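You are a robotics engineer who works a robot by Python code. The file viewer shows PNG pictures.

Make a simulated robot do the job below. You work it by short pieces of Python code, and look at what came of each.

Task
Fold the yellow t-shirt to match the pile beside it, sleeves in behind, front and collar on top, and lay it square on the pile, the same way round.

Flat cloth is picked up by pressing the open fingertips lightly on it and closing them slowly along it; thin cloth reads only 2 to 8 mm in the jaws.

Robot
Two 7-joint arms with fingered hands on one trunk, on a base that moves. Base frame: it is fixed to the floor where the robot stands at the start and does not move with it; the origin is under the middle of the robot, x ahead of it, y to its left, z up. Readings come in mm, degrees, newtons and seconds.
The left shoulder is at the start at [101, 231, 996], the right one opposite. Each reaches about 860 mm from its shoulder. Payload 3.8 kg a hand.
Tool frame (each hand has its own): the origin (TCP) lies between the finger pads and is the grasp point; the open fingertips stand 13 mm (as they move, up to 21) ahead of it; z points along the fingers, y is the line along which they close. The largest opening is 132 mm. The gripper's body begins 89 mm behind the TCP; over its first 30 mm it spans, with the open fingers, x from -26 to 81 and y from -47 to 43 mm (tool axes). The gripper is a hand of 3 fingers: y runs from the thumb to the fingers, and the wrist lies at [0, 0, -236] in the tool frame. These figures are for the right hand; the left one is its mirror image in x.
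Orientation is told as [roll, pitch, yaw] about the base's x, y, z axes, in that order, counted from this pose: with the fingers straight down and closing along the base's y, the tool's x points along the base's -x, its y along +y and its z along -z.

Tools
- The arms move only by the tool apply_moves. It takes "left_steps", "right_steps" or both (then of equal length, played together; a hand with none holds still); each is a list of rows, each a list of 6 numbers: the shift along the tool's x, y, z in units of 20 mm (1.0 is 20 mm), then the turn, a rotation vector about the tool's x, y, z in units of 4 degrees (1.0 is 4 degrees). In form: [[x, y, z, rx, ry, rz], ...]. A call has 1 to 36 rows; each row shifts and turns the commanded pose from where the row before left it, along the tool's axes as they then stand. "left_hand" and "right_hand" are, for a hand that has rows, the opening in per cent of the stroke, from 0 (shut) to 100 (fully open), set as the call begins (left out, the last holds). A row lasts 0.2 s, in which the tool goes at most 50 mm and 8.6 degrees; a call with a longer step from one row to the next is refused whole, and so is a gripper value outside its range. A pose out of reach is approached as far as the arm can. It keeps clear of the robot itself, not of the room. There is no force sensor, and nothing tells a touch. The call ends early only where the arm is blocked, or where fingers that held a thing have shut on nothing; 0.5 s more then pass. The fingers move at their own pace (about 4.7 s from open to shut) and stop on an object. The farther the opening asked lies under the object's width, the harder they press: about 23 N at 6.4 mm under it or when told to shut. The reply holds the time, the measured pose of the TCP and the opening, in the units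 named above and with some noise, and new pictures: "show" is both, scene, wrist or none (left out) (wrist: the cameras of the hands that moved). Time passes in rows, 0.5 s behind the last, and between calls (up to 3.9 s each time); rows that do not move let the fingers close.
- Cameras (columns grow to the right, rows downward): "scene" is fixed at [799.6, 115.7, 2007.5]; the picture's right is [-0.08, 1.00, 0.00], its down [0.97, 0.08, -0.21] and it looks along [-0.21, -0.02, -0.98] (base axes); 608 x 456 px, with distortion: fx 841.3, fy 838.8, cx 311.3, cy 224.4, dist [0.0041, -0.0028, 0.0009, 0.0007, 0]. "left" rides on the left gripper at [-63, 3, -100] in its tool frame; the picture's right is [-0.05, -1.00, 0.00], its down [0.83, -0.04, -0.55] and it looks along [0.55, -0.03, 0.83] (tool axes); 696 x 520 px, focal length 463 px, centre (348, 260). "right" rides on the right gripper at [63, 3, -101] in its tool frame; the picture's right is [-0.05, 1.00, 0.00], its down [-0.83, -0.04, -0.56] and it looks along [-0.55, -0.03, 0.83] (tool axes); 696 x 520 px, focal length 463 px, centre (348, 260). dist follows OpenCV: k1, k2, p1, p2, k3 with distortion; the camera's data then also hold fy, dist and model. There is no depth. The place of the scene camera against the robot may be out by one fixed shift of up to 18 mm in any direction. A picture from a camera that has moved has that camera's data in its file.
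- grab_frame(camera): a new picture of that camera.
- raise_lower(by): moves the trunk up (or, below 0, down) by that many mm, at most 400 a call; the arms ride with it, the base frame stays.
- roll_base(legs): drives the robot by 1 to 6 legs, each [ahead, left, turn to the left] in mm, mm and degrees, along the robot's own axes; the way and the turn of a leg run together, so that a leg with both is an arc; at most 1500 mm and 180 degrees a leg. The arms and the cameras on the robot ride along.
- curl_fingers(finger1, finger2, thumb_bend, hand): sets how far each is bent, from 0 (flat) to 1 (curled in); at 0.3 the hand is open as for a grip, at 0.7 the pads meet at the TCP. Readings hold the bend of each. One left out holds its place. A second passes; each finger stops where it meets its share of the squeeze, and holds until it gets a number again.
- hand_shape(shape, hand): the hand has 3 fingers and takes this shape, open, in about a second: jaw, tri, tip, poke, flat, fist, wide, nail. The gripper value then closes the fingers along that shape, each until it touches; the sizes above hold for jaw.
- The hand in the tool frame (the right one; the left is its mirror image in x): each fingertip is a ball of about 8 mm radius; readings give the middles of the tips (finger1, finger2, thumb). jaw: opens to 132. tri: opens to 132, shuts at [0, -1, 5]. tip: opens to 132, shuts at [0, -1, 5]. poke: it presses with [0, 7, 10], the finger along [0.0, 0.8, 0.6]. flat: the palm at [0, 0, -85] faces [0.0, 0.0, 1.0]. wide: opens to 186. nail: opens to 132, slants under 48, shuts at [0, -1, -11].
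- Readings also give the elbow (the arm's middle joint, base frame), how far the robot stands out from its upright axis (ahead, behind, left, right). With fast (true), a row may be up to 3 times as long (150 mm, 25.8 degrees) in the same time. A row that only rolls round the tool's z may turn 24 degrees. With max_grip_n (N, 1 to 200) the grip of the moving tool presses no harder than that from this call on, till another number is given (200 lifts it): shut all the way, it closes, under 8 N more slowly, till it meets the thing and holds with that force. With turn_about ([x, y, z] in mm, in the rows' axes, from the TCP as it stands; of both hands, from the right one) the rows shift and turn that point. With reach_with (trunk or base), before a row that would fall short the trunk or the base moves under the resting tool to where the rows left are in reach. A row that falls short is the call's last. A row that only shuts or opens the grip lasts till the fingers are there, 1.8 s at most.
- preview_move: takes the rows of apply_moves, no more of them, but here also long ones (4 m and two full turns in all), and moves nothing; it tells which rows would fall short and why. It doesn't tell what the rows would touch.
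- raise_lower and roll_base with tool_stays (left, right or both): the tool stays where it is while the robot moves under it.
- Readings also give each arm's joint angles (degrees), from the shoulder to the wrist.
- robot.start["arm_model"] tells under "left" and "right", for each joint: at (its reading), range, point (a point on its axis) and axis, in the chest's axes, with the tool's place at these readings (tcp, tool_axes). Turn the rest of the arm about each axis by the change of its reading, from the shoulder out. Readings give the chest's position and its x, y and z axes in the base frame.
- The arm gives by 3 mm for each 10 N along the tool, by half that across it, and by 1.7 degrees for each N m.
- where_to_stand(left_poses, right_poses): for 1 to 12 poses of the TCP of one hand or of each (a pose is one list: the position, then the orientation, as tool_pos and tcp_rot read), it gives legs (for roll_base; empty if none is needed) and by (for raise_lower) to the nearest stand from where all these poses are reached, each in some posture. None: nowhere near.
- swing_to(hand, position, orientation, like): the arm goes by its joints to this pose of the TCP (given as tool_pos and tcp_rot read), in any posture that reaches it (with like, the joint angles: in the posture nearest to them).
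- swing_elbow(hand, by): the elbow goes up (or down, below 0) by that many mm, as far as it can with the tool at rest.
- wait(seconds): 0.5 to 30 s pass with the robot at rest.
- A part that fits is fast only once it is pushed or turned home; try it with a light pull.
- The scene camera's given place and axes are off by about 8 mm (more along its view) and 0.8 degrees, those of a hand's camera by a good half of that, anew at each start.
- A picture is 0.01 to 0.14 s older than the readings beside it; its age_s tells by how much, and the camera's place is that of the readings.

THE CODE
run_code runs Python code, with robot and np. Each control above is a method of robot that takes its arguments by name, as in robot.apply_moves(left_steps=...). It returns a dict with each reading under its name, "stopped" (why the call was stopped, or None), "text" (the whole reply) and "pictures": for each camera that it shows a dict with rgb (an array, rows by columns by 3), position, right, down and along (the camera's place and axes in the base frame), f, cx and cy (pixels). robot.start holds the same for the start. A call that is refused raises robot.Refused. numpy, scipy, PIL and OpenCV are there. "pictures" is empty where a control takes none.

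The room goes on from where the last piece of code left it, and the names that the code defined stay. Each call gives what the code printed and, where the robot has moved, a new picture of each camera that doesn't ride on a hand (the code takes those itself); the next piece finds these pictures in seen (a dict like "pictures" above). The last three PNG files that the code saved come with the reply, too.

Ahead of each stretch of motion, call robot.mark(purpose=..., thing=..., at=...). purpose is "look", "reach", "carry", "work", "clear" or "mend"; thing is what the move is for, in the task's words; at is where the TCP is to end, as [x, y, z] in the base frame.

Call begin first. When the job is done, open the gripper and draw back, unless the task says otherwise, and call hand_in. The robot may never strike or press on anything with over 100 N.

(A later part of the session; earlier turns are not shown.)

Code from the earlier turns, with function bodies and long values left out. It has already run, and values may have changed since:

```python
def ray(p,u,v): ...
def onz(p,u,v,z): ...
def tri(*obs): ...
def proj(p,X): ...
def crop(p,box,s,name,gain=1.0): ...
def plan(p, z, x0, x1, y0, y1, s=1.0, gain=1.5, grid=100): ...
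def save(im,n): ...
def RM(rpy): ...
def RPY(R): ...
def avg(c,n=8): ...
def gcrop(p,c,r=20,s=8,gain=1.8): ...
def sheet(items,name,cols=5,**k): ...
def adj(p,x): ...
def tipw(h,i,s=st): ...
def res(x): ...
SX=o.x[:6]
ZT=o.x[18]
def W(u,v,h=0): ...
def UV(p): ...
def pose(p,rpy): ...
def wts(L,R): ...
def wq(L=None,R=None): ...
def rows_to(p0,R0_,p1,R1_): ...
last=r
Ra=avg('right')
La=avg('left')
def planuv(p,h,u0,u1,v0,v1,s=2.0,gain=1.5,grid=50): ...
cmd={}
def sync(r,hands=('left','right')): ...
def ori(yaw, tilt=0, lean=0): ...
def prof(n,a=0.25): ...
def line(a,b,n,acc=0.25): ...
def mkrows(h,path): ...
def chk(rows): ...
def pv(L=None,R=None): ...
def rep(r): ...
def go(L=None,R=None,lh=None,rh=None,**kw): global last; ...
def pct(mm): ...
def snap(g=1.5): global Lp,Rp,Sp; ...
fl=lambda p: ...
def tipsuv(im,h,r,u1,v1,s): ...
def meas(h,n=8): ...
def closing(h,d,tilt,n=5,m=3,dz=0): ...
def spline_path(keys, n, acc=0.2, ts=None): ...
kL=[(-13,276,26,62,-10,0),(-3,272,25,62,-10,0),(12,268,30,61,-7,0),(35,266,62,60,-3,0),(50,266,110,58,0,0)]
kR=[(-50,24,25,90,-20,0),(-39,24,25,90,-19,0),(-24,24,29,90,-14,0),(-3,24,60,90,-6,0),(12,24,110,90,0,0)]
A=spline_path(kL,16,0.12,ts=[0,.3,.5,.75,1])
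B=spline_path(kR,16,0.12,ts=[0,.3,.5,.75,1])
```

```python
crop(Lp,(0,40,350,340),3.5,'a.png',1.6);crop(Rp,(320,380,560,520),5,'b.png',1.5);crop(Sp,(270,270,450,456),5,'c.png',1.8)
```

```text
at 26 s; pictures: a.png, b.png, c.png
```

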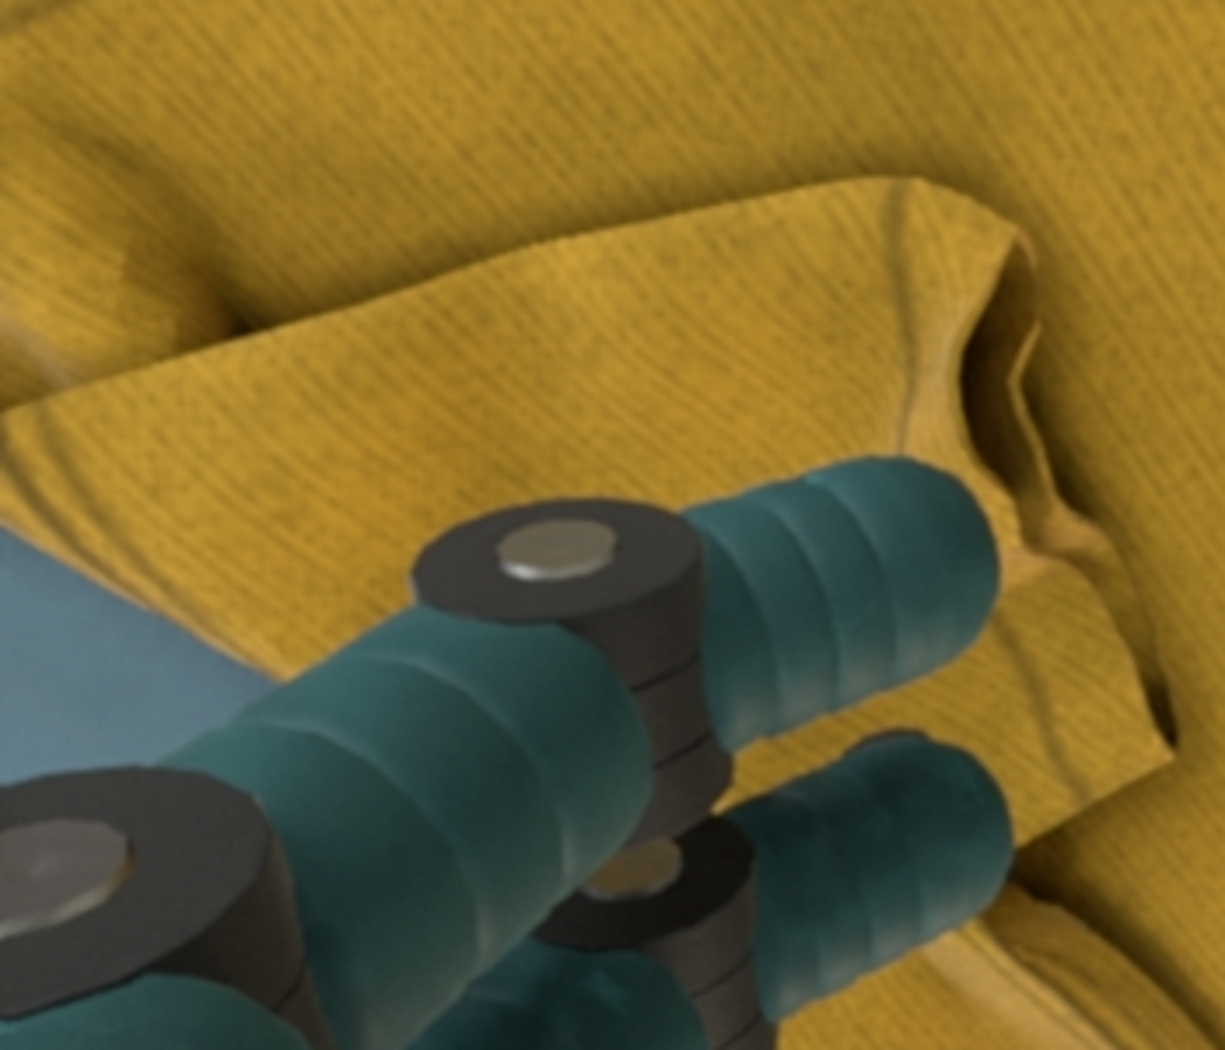

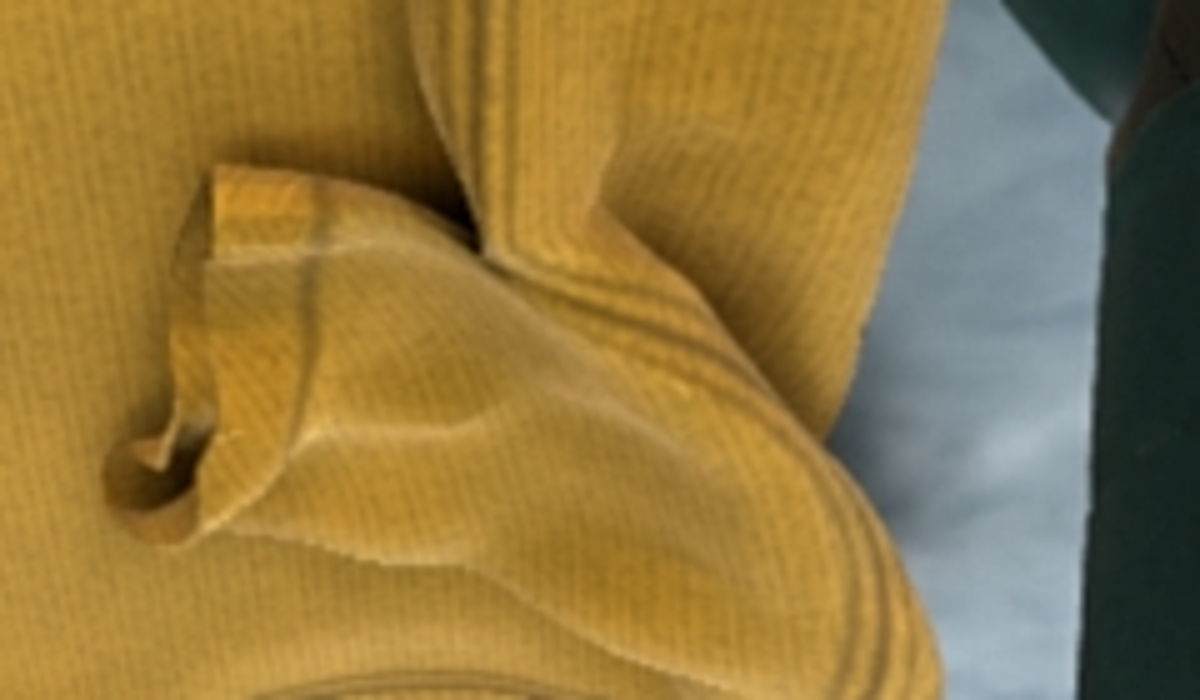

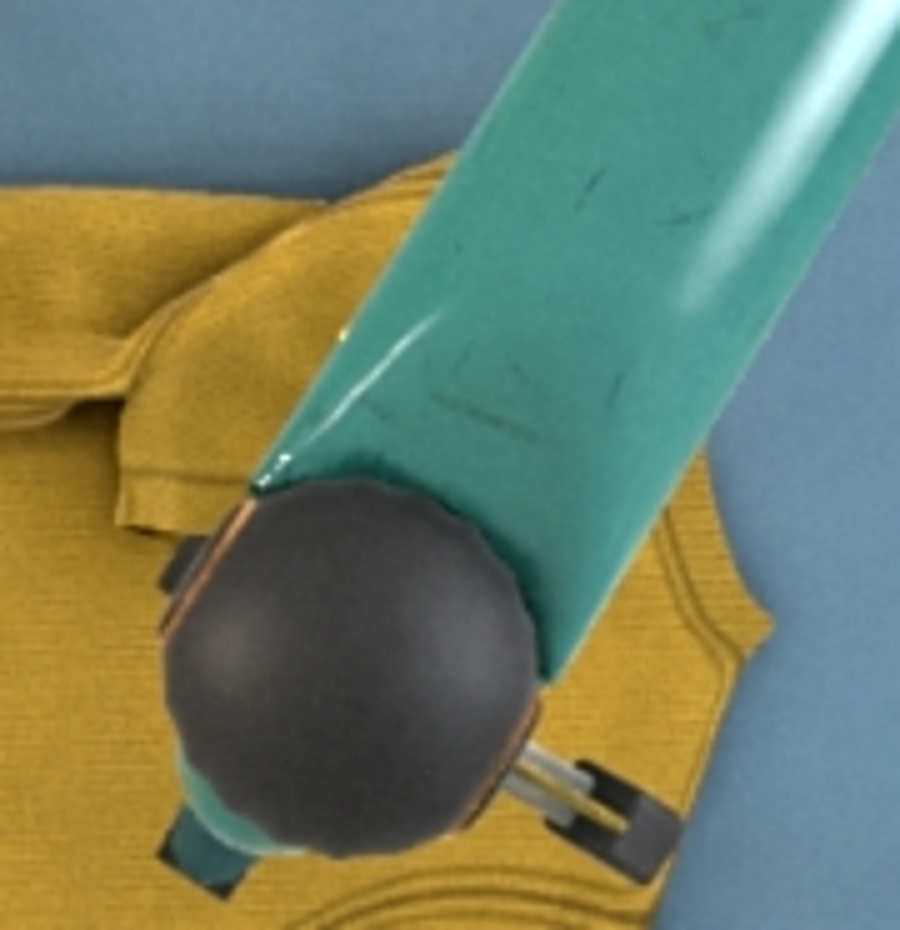

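```python
for n,obs in dict(N1top=[(Lp,335,256.5),(Rp,363,413.5)],N1s=[(Lp,335,256.5),(Sp,293.5,375)],N2=[(Lp,291,105),(Rp,352,489)],mid=[(Lp,292,204),(Rp,361,432)],seamtop=[(Lp,259,92),(Rp,365,485)],pit=[(Sp,295,349),(Rp,417,431)]).items():
    X,e=tri(*obs);print(n,e,UV(X).round(1))
save(np.hstack([planuv(Lp,14,-110,70,190,370,3.3),planuv(Rp,14,-110,70,190,370,3.3)]),'b.png')
```

```text
N1top [1.8, 1.8] [ 13.5 212.5  15.9]
N1s [0.7, 0.7] [ 15.3 217.4  25.1]
N2 [4.2, 4.2] [ 30.2 287.8  21.5]
mid [5.8, 5.8] [ 12.  244.4   8.6]
seamtop [3.6, 3.6] [ 20.2 297.1  13.3]
pit [0.1, 0.1] [-18.9 218.8  25.2]
at 26 s; pictures: b.png
```

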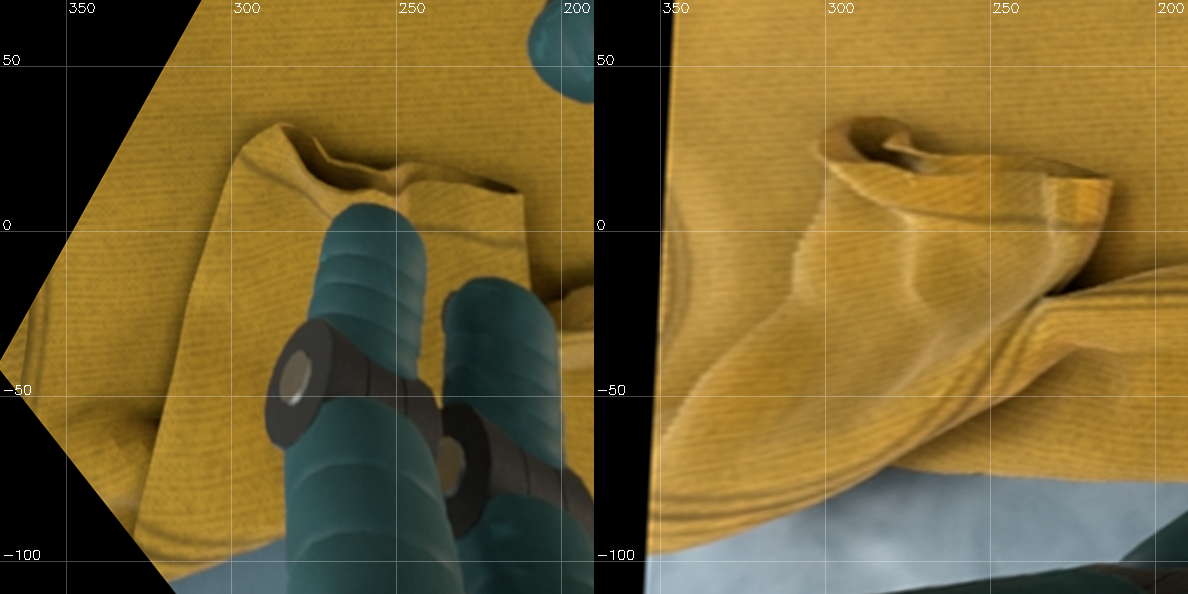

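```python
A=spline_path([(50,266,110,58,0,0),(26,283,60,76,0,0),(21,286,22,80,0,0)],9,0.3,ts=[0,.6,1])
if pv(A):
    robot.mark(purpose='mend',thing='yellow t-shirt: draw the near sleeve flat',at=fl(W(52,290,26)))
    go(A)
    Lq=avg('left',3)
    go(closing('left',9,0,n=5,m=2),lh=0);snap()
    save(np.clip(np.hstack([Lq['rgb'],Lp['rgb']])*1.5,0,255).astype(np.uint8),'b.png')
```

```text
L 9 (np.float64(15.3), np.float64(5.2))
every row is in reach
left fingertips at the last pose, as now bent (base frame): [[761.0, 180.0, 816.0], [758.0, 156.0, 816.0], [804.0, 164.0, 817.0]]
left uvh [ 20.9 286.5  21.5] err [-0.1  0.5 -0.5] [ 0.1 -0.2 -0.1] w 28.9 tips [[-11.9, 21.7, 4.9], [12.1, 22.2, 5.3], [-0.1, -23.1, 4.2]] j [135.4, 53.8, -96.3, 69.1, -70.5, 85.1, 31.8]
right uvh [ 12.6  23.7 109.4] err [ 0.6 -0.3 -0.6] [ 0.2  0.  -0.1] w 27.9 tips [[11.0, 21.9, 5.2], [-12.1, 21.8, 5.6], [0.8, -23.0, 3.8]] j [136.6, 46.0, -78.9, 60.4, 103.0, -101.1, -134.3]
t 28.5 stopped None chest [212.3, -34.2, 977.9]
left uvh [ 11.9 287.9  21.9] err [-0.3  0.3 -0.1] [ 0.1 -0.2 -0.1] w 0.0 tips [[-11.3, 4.8, 6.7], [12.0, 4.0, 6.6], [-0.1, -7.4, 4.9]] j [135.7, 55.5, -96.2, 72.4, -70.7, 84.7, 33.5]
right uvh [ 12.5  23.8 109.5] err [ 0.5 -0.2 -0.5] [ 0.2  0.  -0.1] w 27.9 tips [[11.0, 21.9, 5.2], [-12.1, 21.8, 5.6], [0.8, -23.0, 3.8]] j [136.6, 46.0, -78.9, 60.4, 103.0, -101.1, -134.3]
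t 30.4 stopped None chest [212.2, -34.2, 977.9]
at 31 s; pictures: scene, a.png, b.png
```

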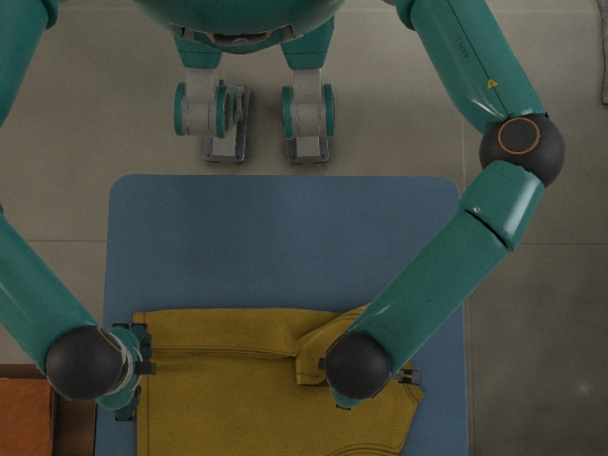

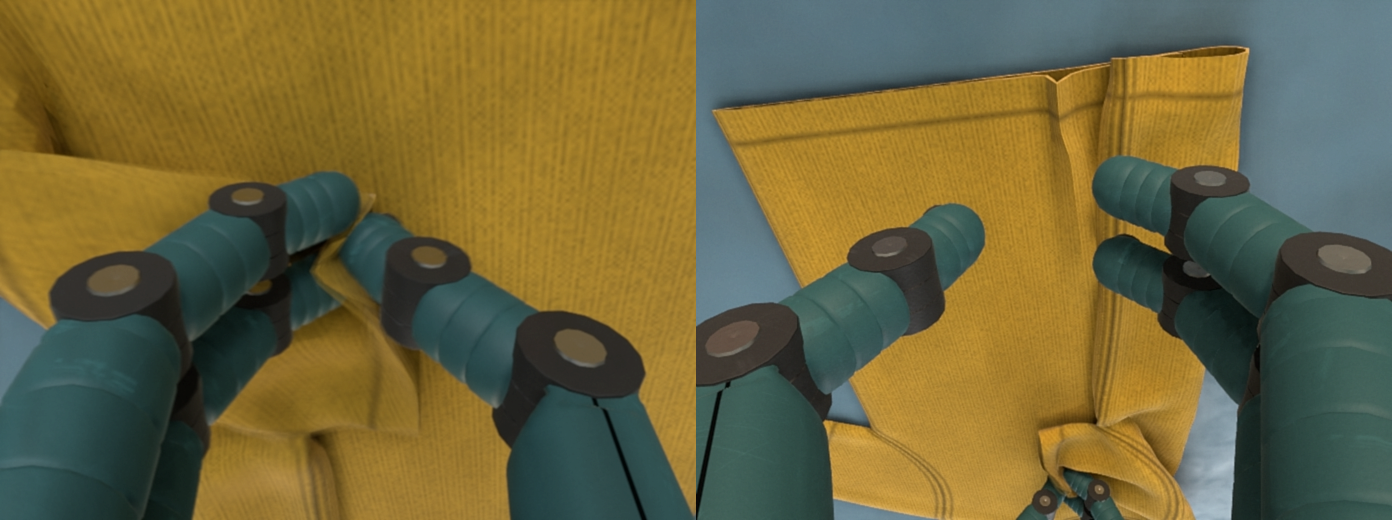

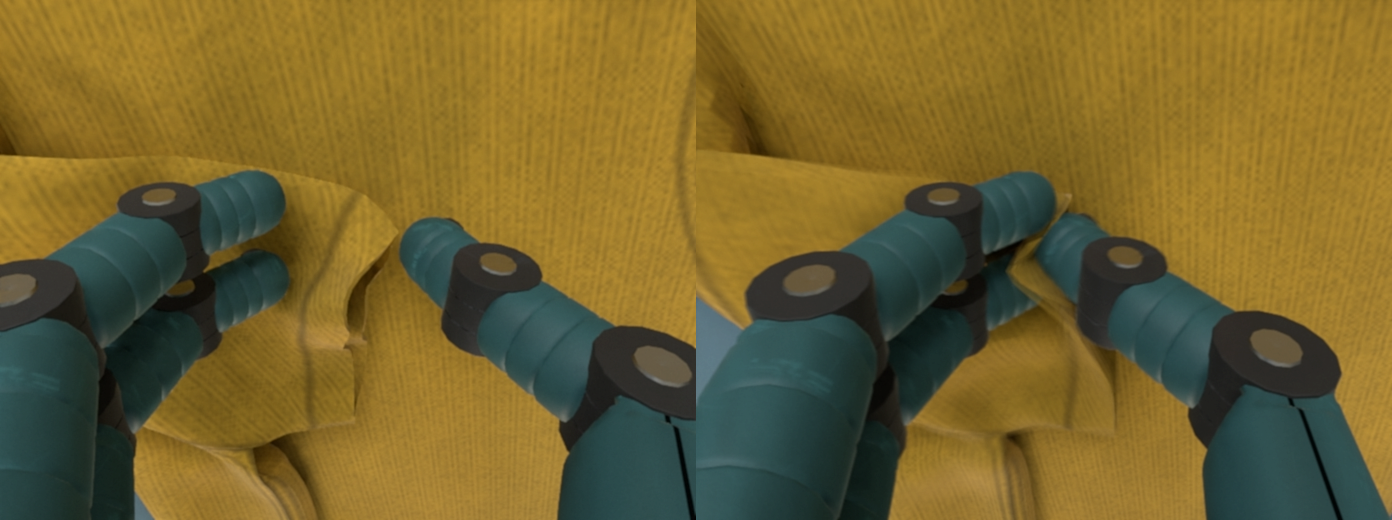

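```python
c=UV(cmd['left'][0])
A=spline_path([(c[0],c[1],c[2],80,0,0),(30,288,32,72,0,0),(52,288,29,64,0,0)],8,0.3)
if pv(A):
    go(A);snap()
    save(np.hstack([planuv(Sp,10,-130,130,150,430,2.4),planuv(Rp,10,-130,130,150,430,2.4)]),'b.png')
```

```text
L 8 (np.float64(7.9), np.float64(2.8))
every row is in reach
left fingertips at the last pose, as now bent (base frame): [[813.0, 183.0, 822.0], [805.0, 160.0, 822.0], [819.0, 168.0, 824.0]]
left uvh [ 51.6 288.5  28.6] err [-0.4  0.5 -0.4] [ 0.1 -0.2 -0.1] w 0.0 tips [[-11.5, 4.6, 5.9], [11.6, 3.2, 6.0], [-0.6, -6.2, 3.7]] j [134.0, 48.4, -94.1, 56.0, -71.4, 88.5, 9.0]
right uvh [ 12.5  23.9 109.5] err [ 0.5 -0.1 -0.5] [ 0.2  0.  -0.1] w 27.9 tips [[11.0, 21.9, 5.2], [-12.1, 21.8, 5.6], [0.8, -23.0, 3.8]] j [136.6, 46.0, -78.9, 60.4, 103.0, -101.1, -134.3]
t 37.1 stopped None chest [212.3, -34.1, 977.9]
at 37 s; pictures: scene, a.png, b.png
```

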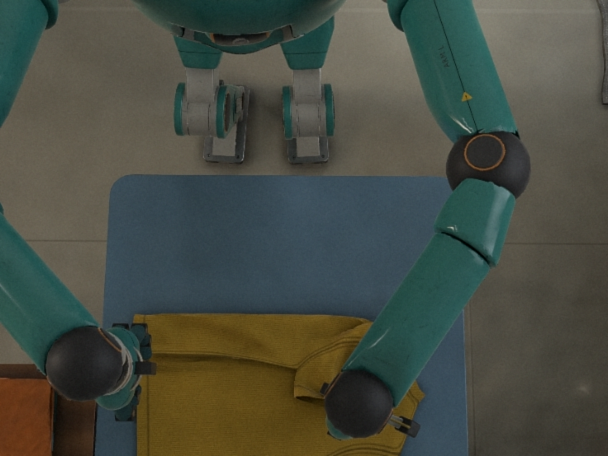

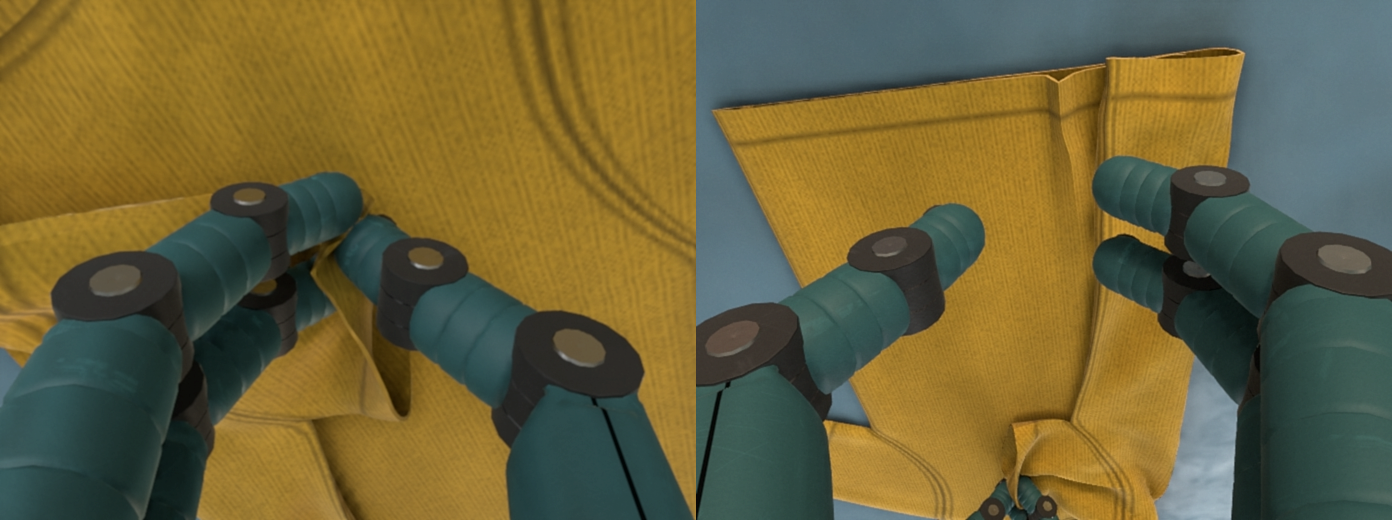

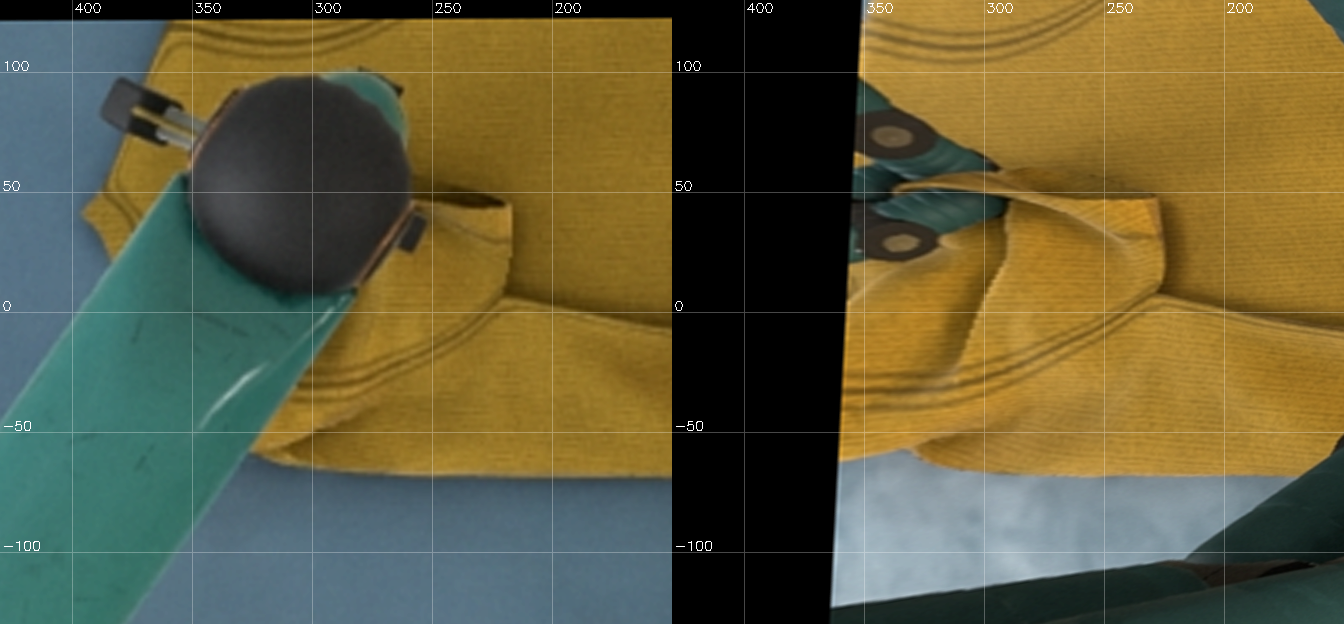

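```python
A=spline_path([(52,288,29,64,0,0),(30,289,45,65,0,0),(14,290,46,66,0,0)],7,0.3)
if pv(A):
    go(A);snap()
    save(np.hstack([planuv(Sp,8,-130,130,100,430,2.1),planuv(Rp,8,-130,130,100,430,2.1)]),'b.png')
```

```text
L 7 (np.float64(10.7), np.float64(0.4))
every row is in reach
left fingertips at the last pose, as now bent (base frame): [[774.0, 182.0, 839.0], [767.0, 159.0, 839.0], [780.0, 167.0, 841.0]]
left uvh [ 13.4 289.8  45.6] err [-0.6 -0.2 -0.4] [ 0.2  0.  -0.3] w 0.0 tips [[-11.5, 4.6, 5.9], [12.1, 1.9, 5.7], [-0.6, -6.2, 3.7]] j [136.4, 55.3, -93.6, 70.3, -71.0, 88.6, 18.3]
right uvh [ 12.6  23.7 109.4] err [ 0.6 -0.3 -0.6] [ 0.2  0.  -0.1] w 27.9 tips [[11.0, 21.9, 5.2], [-12.1, 21.8, 5.6], [0.8, -23.0, 3.8]] j [136.6, 46.0, -78.9, 60.4, 103.0, -101.1, -134.3]
t 39.1 stopped None chest [212.3, -34.2, 977.9]
at 40 s; pictures: scene, a.png, b.png
```

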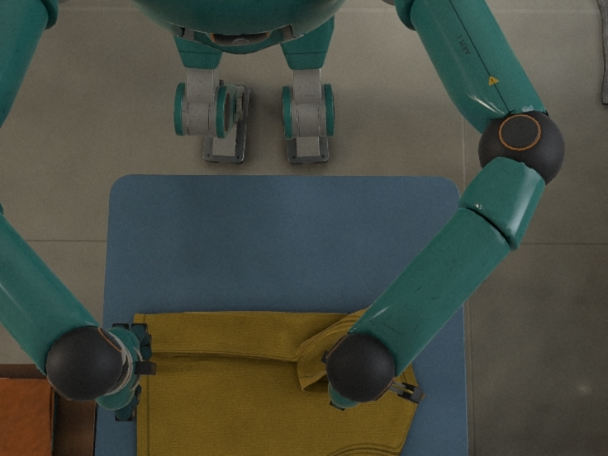

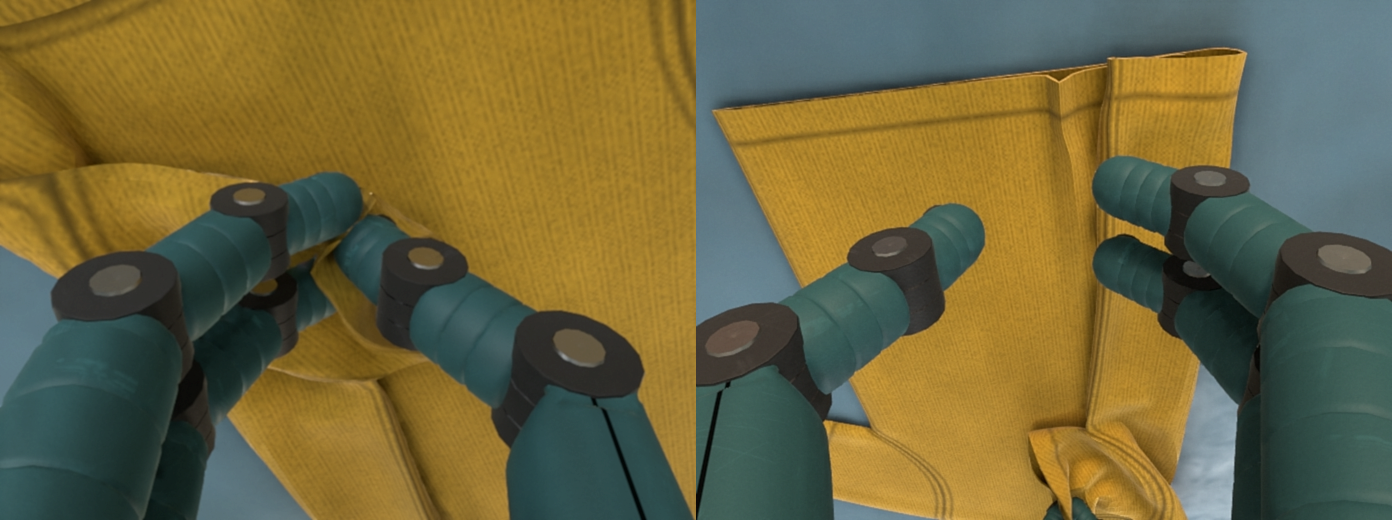

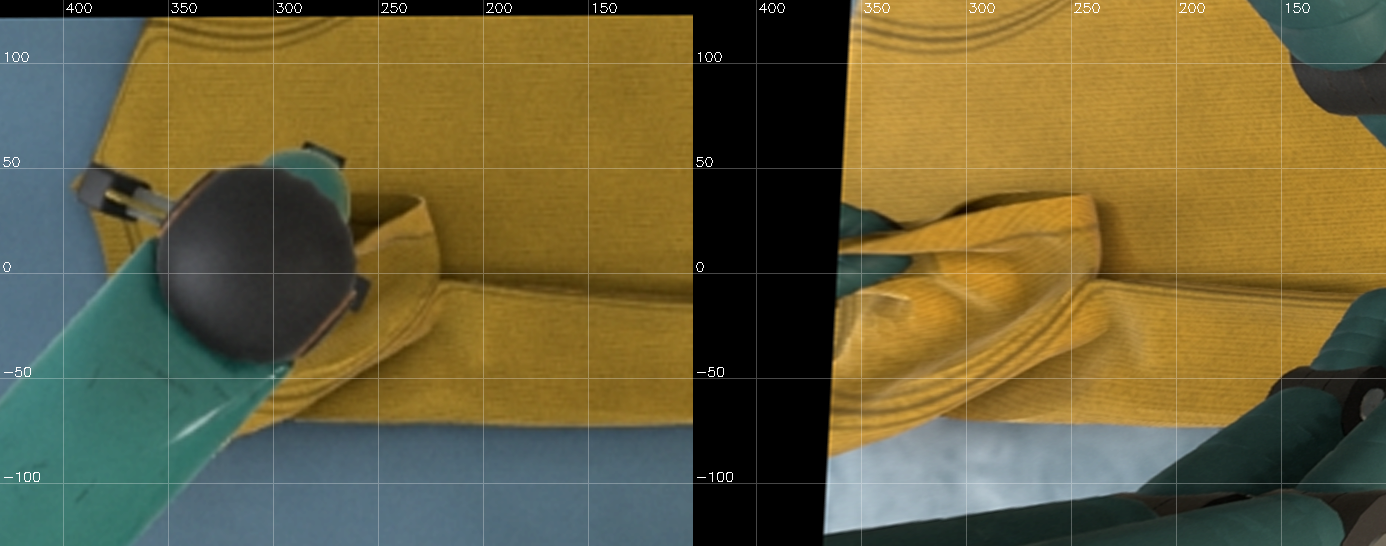

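```python
A=spline_path([(14,290,46,66,0,0),(-30,291,85,76,0,0),(-75,292,101,88,0,0),(-122,292,84,100,0,0)],12,0.25)
if pv(A):
    go(A);snap()
    save(np.hstack([planuv(Sp,6,-180,100,0,430,1.7),planuv(Rp,6,-180,100,0,430,1.7)]),'b.png')
```

```text
L 12 (np.float64(18.8), np.float64(4.1))
every row is in reach
left fingertips at the last pose, as now bent (base frame): [[631.0, 172.0, 877.0], [639.0, 149.0, 877.0], [644.0, 163.0, 879.0]]
left uvh [-122.   292.5   83.8] err [ 0.   0.5 -0.2] [ 0.3  0.1 -0.1] w 0.0 tips [[-11.5, 4.6, 5.9], [12.1, 1.9, 5.7], [-0.6, -6.2, 3.7]] j [146.8, 71.8, -95.4, 106.2, -66.0, 87.2, 72.3]
right uvh [ 12.6  23.7 109.4] err [ 0.6 -0.3 -0.6] [ 0.2  0.  -0.1] w 27.9 tips [[11.0, 21.9, 5.2], [-12.1, 21.8, 5.6], [0.8, -23.0, 3.8]] j [136.6, 46.0, -78.9, 60.4, 103.0, -101.1, -134.3]
t 43.6 stopped None chest [212.3, -34.2, 977.9]
at 44 s; pictures: scene, a.png, b.png
```

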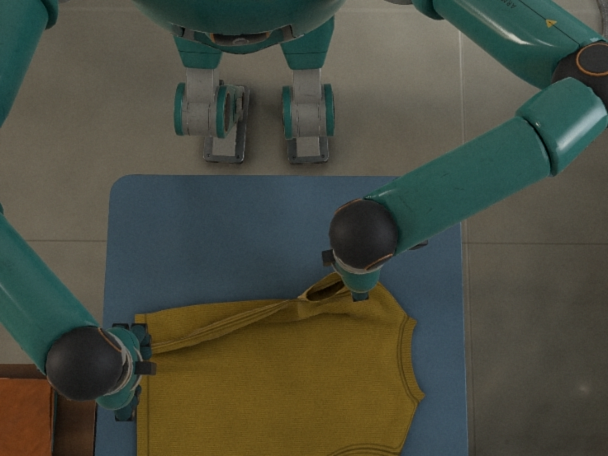

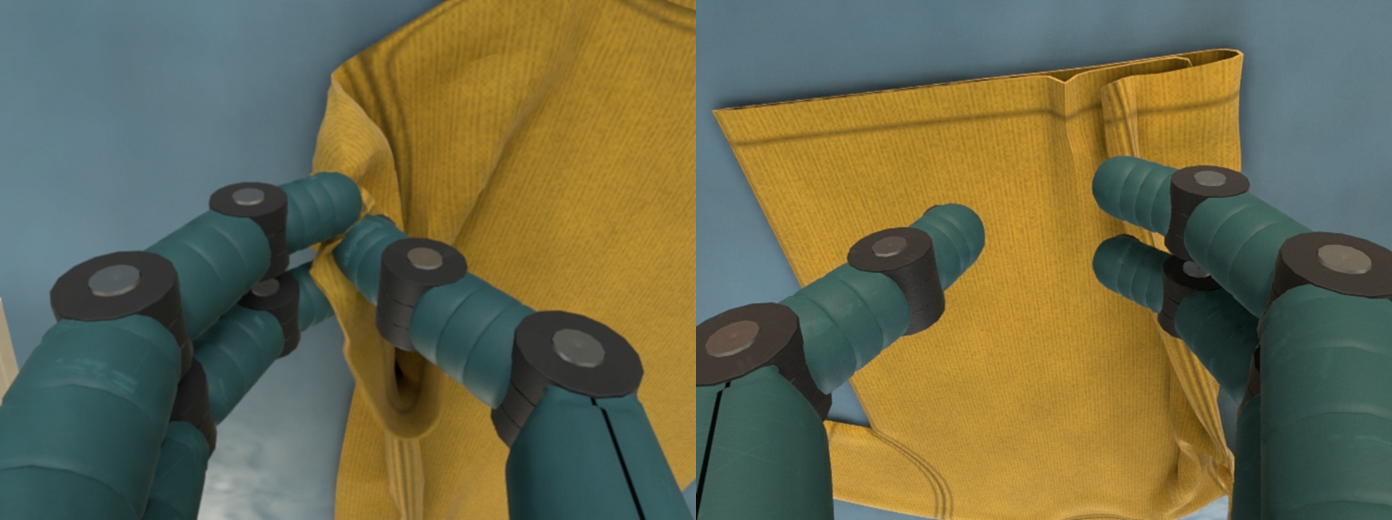

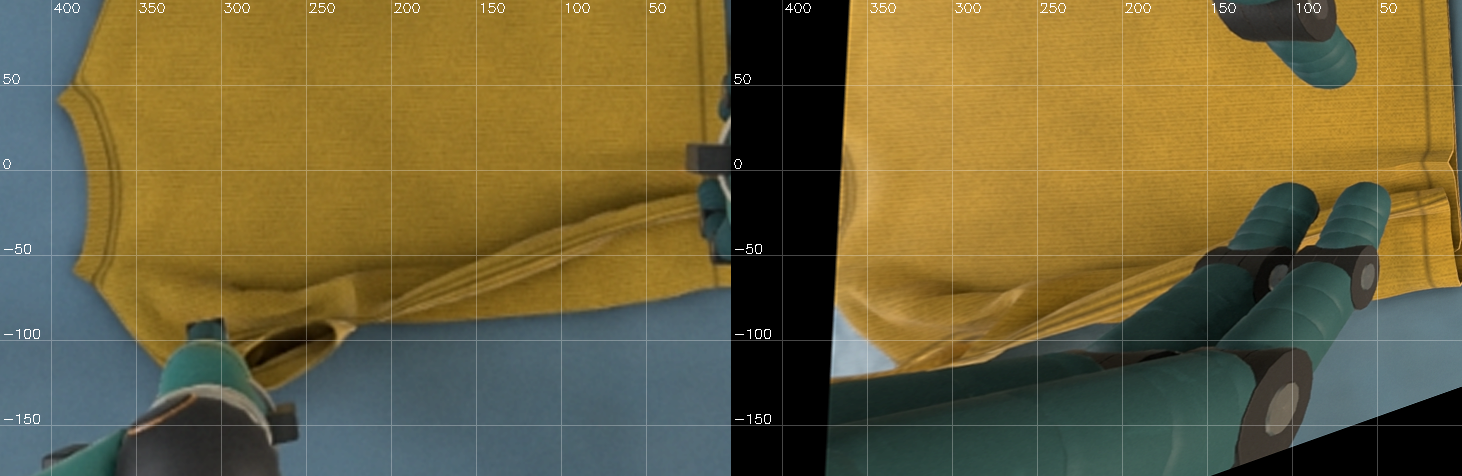

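```python
A=spline_path([(-122,292,84,100,0,0),(-75,290,70,88,0,0),(-25,287,50,76,0,0),(16,284,30,66,0,0)],12,0.25)
if pv(A):
    go(A);snap()
    save(np.hstack([planuv(Sp,6,-180,100,0,430,1.7),planuv(Rp,6,-180,100,0,430,1.7)]),'b.png')
```

```text
L 12 (np.float64(18.4), np.float64(4.1))
every row is in reach
left fingertips at the last pose, as now bent (base frame): [[777.0, 176.0, 823.0], [770.0, 153.0, 823.0], [782.0, 162.0, 825.0]]
left uvh [ 15.2 284.1  30.3] err [-0.8  0.1  0.3] [ 0.3 -0.3  0.2] w 0.0 tips [[-11.9, 3.0, 5.6], [12.1, 1.9, 5.7], [-0.6, -6.2, 3.7]] j [135.4, 54.5, -94.3, 70.7, -71.6, 86.6, 19.6]
right uvh [ 12.5  23.9 109.5] err [ 0.5 -0.1 -0.5] [ 0.2  0.  -0.1] w 27.9 tips [[11.0, 21.9, 5.2], [-12.1, 21.8, 5.6], [0.8, -23.0, 3.8]] j [136.5, 46.0, -78.9, 60.5, 103.0, -101.0, -134.3]
t 51.3 stopped None chest [212.2, -34.2, 978.1]
at 51 s; pictures: scene, a.png, b.png
```

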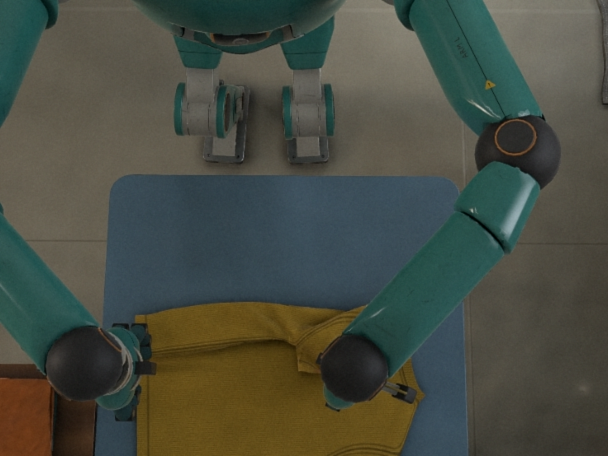

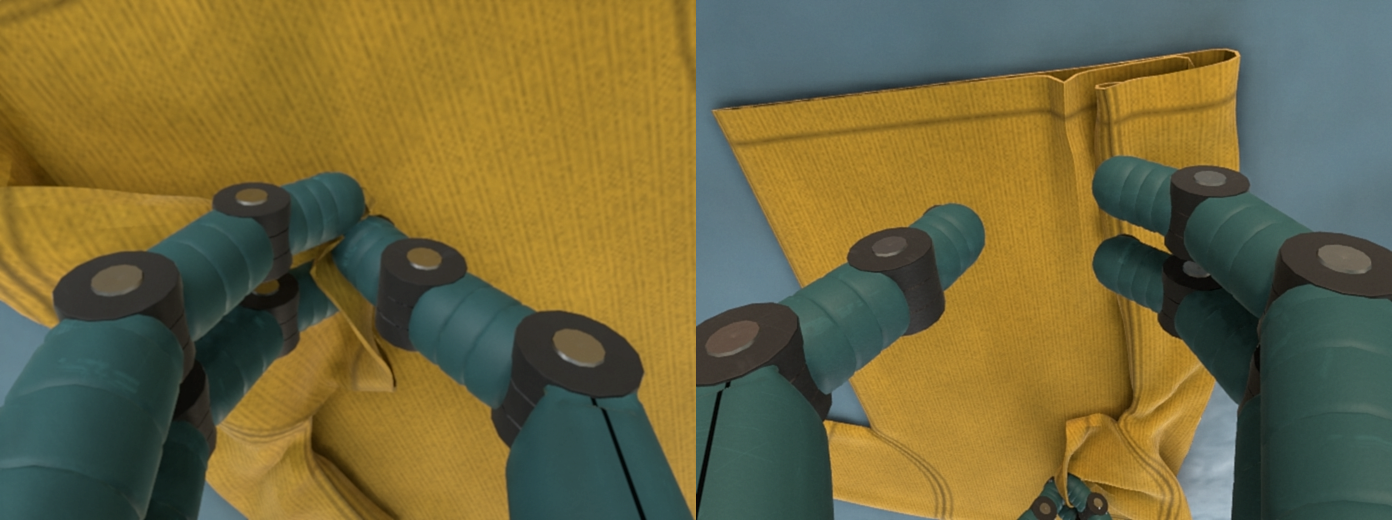

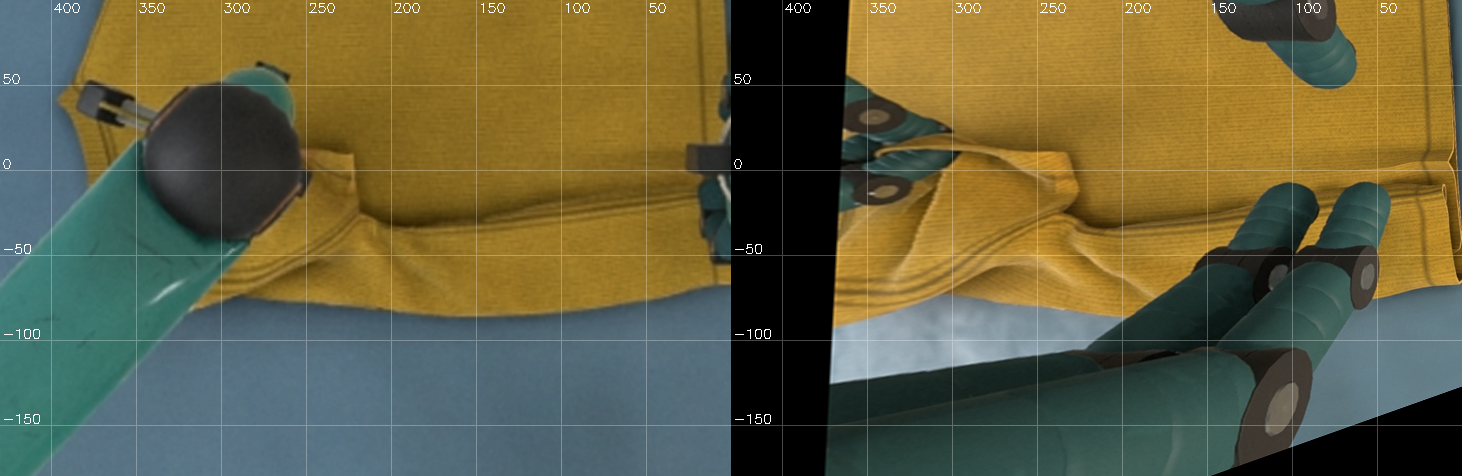

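```python
A=spline_path([(16,284,30,66,0,0),(29,289,26,64,0,0)],4,0.3)
go(A)
S_hold=adj(avg('scene',3),SX)
B=[A[-1]]*3+spline_path([(29,289,26,64,0,0),(34,287,40,63,0,0),(48,284,80,61,0,0),(62,282,112,60,0,0)],9,0.3)
if pv(B):
    robot.mark(purpose='clear',thing='yellow t-shirt, near sleeve',at=fl(B[-1][0]))
    go(B,lh=pct(28));snap()
    save(np.hstack([planuv(Sp,6,-130,130,0,430,1.7),planuv(Rp,6,-130,130,0,430,1.7)]),'b.png')
```

```text
left uvh [ 28.7 289.1  26.6] err [-0.3  0.1  0.6] [ 0.2  0.1 -0.2] w 0.0 tips [[-11.9, 3.0, 5.6], [12.1, 1.9, 5.7], [-0.6, -6.2, 3.7]] j [134.4, 52.7, -94.0, 65.5, -71.6, 87.4, 14.0]
right uvh [ 12.6  23.7 109.4] err [ 0.6 -0.3 -0.6] [ 0.2  0.  -0.1] w 27.9 tips [[11.0, 21.9, 5.2], [-12.1, 21.8, 5.6], [0.8, -23.0, 3.8]] j [136.5, 46.0, -78.9, 60.5, 102.9, -101.0, -134.3]
t 52.5 stopped None chest [212.3, -34.2, 978.1]
L 12 (np.float64(22.4), np.float64(1.1))
every row is in reach
left fingertips at the last pose, as now bent (base frame): [[825.0, 177.0, 905.0], [815.0, 155.0, 905.0], [828.0, 162.0, 907.0]]
left uvh [ 61.6 282.2 111.8] err [-0.4  0.2 -0.2] [-0.1  0.3  0.2] w 29.4 tips [[-11.9, 22.2, 4.3], [11.5, 21.9, 5.4], [-0.3, -22.2, 4.0]] j [140.1, 41.7, -91.8, 39.0, -70.7, 99.5, -2.3]
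right uvh [ 12.6  23.8 109.4] err [ 0.6 -0.2 -0.6] [ 0.2  0.  -0.1] w 27.9 tips [[11.0, 21.9, 5.2], [-12.1, 21.8, 5.6], [0.8, -23.0, 3.8]] j [136.5, 46.0, -78.9, 60.5, 102.9, -101.0, -134.3]
t 56.0 stopped None chest [212.3, -34.2, 978.1]
at 56 s; pictures: scene, a.png, b.png
```

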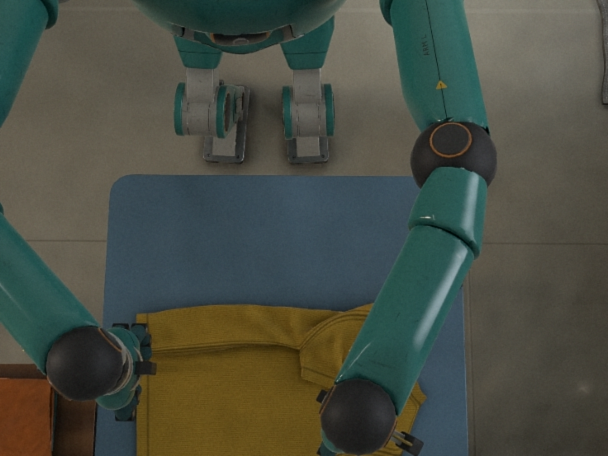

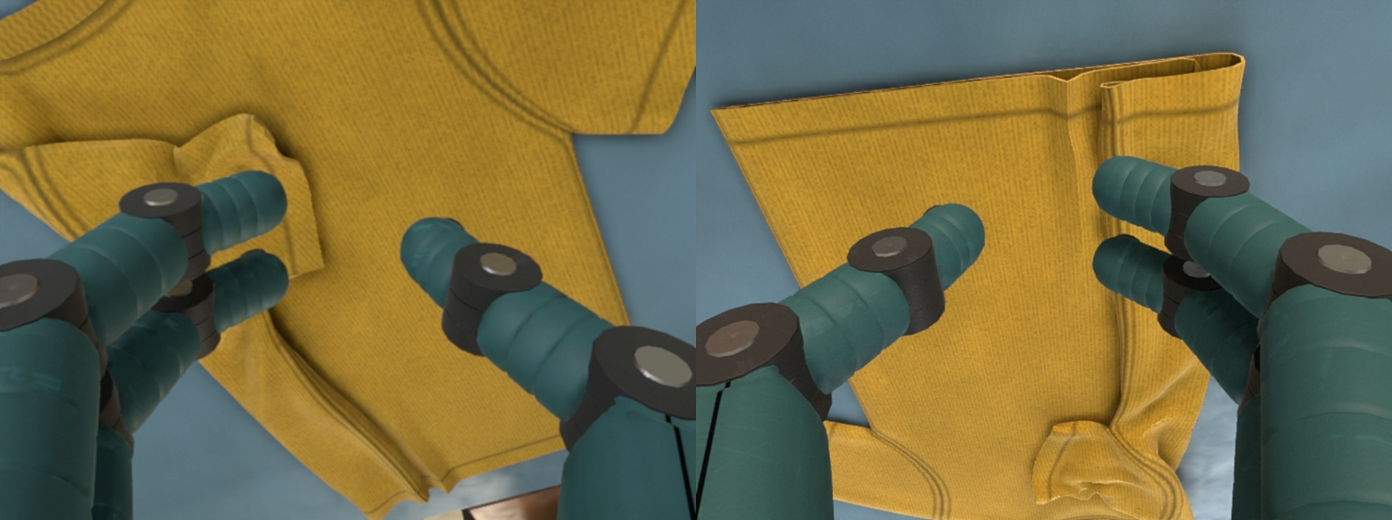

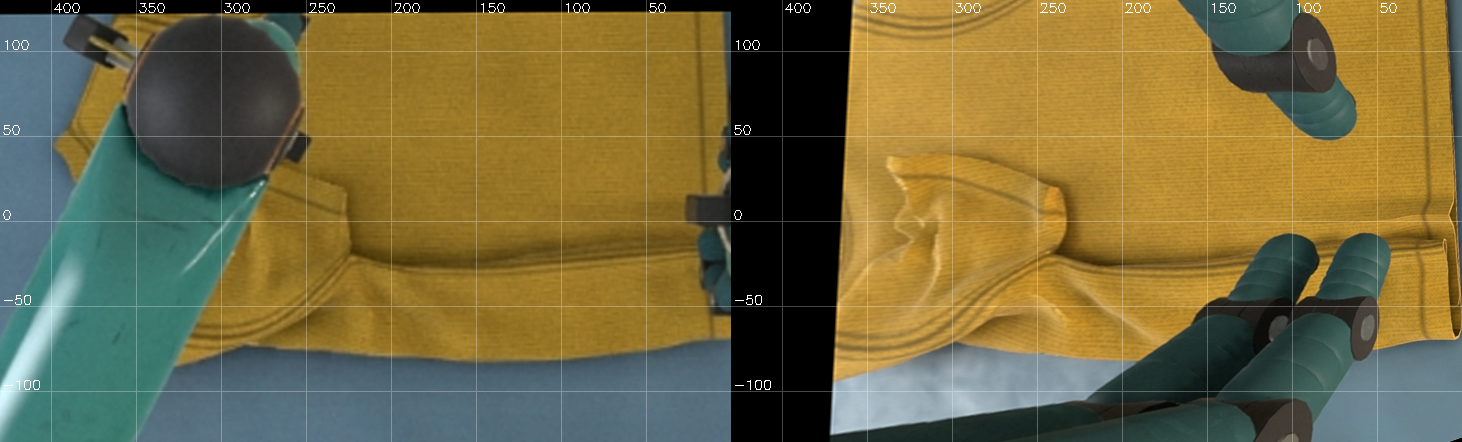

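```python
def toolray(p,h,u,v,xplane):
    o,d=ray(p,u,v);t=np.array(last[h+'_tool_pos']);R=RM(last[h+'_tcp_rot'])
    o=R.T@(o-t);d=R.T@d;return (o+d*(xplane-o[0])/d[0]).round(1)
print('thumb dist',toolray(Rp,'right',194,245,10),'thumb mid',toolray(Rp,'right',40,340,12))
print('finger dist',toolray(Rp,'right',513,179,21),'mid',toolray(Rp,'right',648,258,23))
for n,p,uv in [('hemF',Rp,(15,109)),('pitF R',Rp,(171,430)),('pitF L',Lp,(571,133)),('F1 L',Lp,(664,133)),('neckF',Sp,(427,398))]:
    print(n,UV(onz(p,*uv,ZT+4)).round(1))
save(planuv(Lp,5,-130,270,100,450,2.2),'b.png')
# body front: silhouette rays
for nm,p,uv in [('scene chest',Sp,(243,53))]:
    for z in (850,950,1050,1150): print(nm,z,UV(onz(p,*uv,z)).round())
for uv in [(500,325),(470,330),(560,322)]:
    print('left sil',uv,[UV(onz(La,*uv,z)).round().tolist() for z in (750,800,850,900)])
print(UV([149.4,-41.7,0]),UV(last['chest position']))
crop(Ra,(250,400,620,520),3,'c.png',1.5)
```

```text
thumb dist [ 10.  -35.1 -13.8] thumb mid [ 12.  -51.3 -45.1]
finger dist [ 21.   33.8 -11.3] mid [ 23.   43.1 -44.8]
hemF [160.3  11.8   4. ]
pitF R [152.2 238.4   4. ]
pitF L [148.6 229.9   4. ]
F1 L [186.4 210.7   4. ]
neckF [ 45.8 400.    4. ]
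scene chest 850 [-438.  141.   51.]
scene chest 950 [-396.  150.  151.]
scene chest 1050 [-354.  158.  251.]
scene chest 1150 [-311.  167.  351.]
left sil (500, 325) [[-485.0, 207.0, -49.0], [-442.0, 231.0, 1.0], [-399.0, 254.0, 51.0], [-356.0, 278.0, 101.0]]
left sil (470, 330) [[-494.0, 241.0, -49.0], [-450.0, 261.0, 1.0], [-406.0, 280.0, 51.0], [-362.0, 299.0, 101.0]]
left sil (560, 322) [[-477.0, 138.0, -49.0], [-435.0, 170.0, 1.0], [-393.0, 202.0, 51.0], [-351.0, 233.0, 101.0]]
[-625.15893203  125.09020626 -799.10076661] [-561.880078    127.99651536  178.99923339]
at 56 s; pictures: b.png, c.png
```

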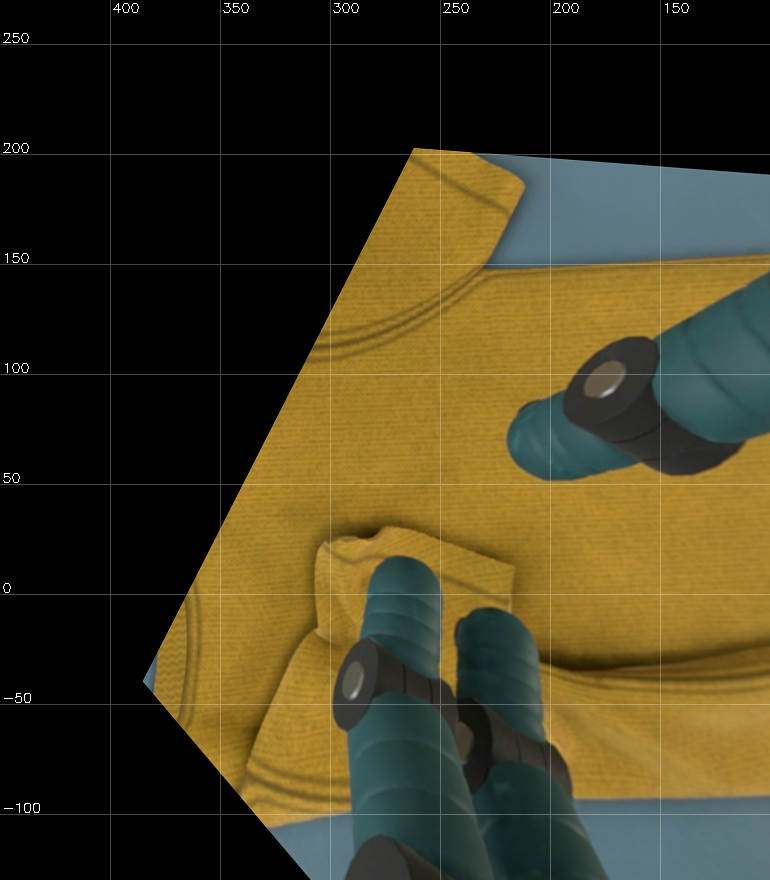

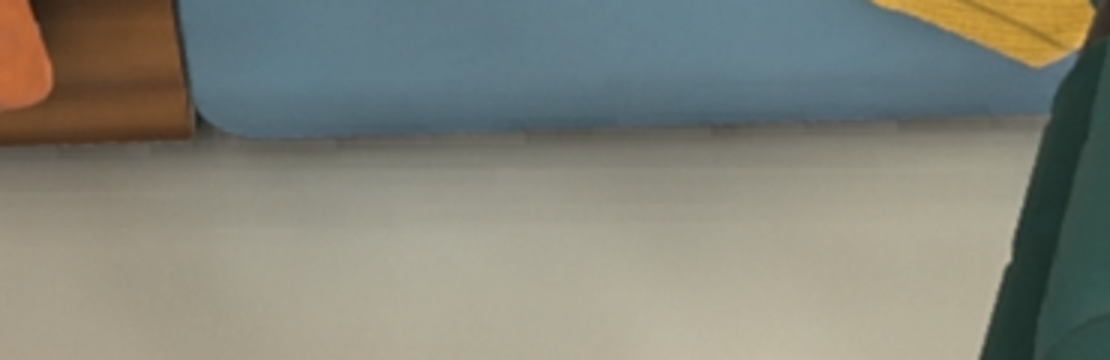

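```python
robot.mark(purpose='reach',thing='yellow t-shirt, far sleeve and hem corner',at=fl(W(198,265.5,14)))
last=robot.roll_base(legs=[[131,0,0]]);sync(last);rep(last)
print(last['robot x, y, heading'],UV(list(last['robot x, y, heading'][:2])+[0]))
snap()
save(np.hstack([planuv(Lp,5,60,300,150,400,2.6),planuv(Rp,5,60,300,-40,210,2.6)]),'b.png')
```

```text
left uvh [191.8 281.8 110.9] err [0. 0. 0.] [0. 0. 0.] w 29.4 tips [[-11.9, 22.2, 4.3], [11.5, 21.9, 5.4], [-0.3, -22.2, 4.0]] j [140.1, 41.8, -91.8, 39.4, -70.8, 99.4, -2.0]
right uvh [143.4  23.6 108.7] err [0. 0. 0.] [0. 0. 0.] w 27.9 tips [[11.0, 21.9, 5.2], [-12.1, 21.8, 5.6], [0.8, -23.0, 3.8]] j [136.5, 46.0, -78.9, 60.5, 102.9, -101.0, -134.3]
t 57.6 stopped None chest [342.6, -25.1, 978.0]
[281.8, -32.3, 4.0] [-492.4259058   124.83772386 -799.10076661]
at 58 s; pictures: scene, a.png, b.png
```

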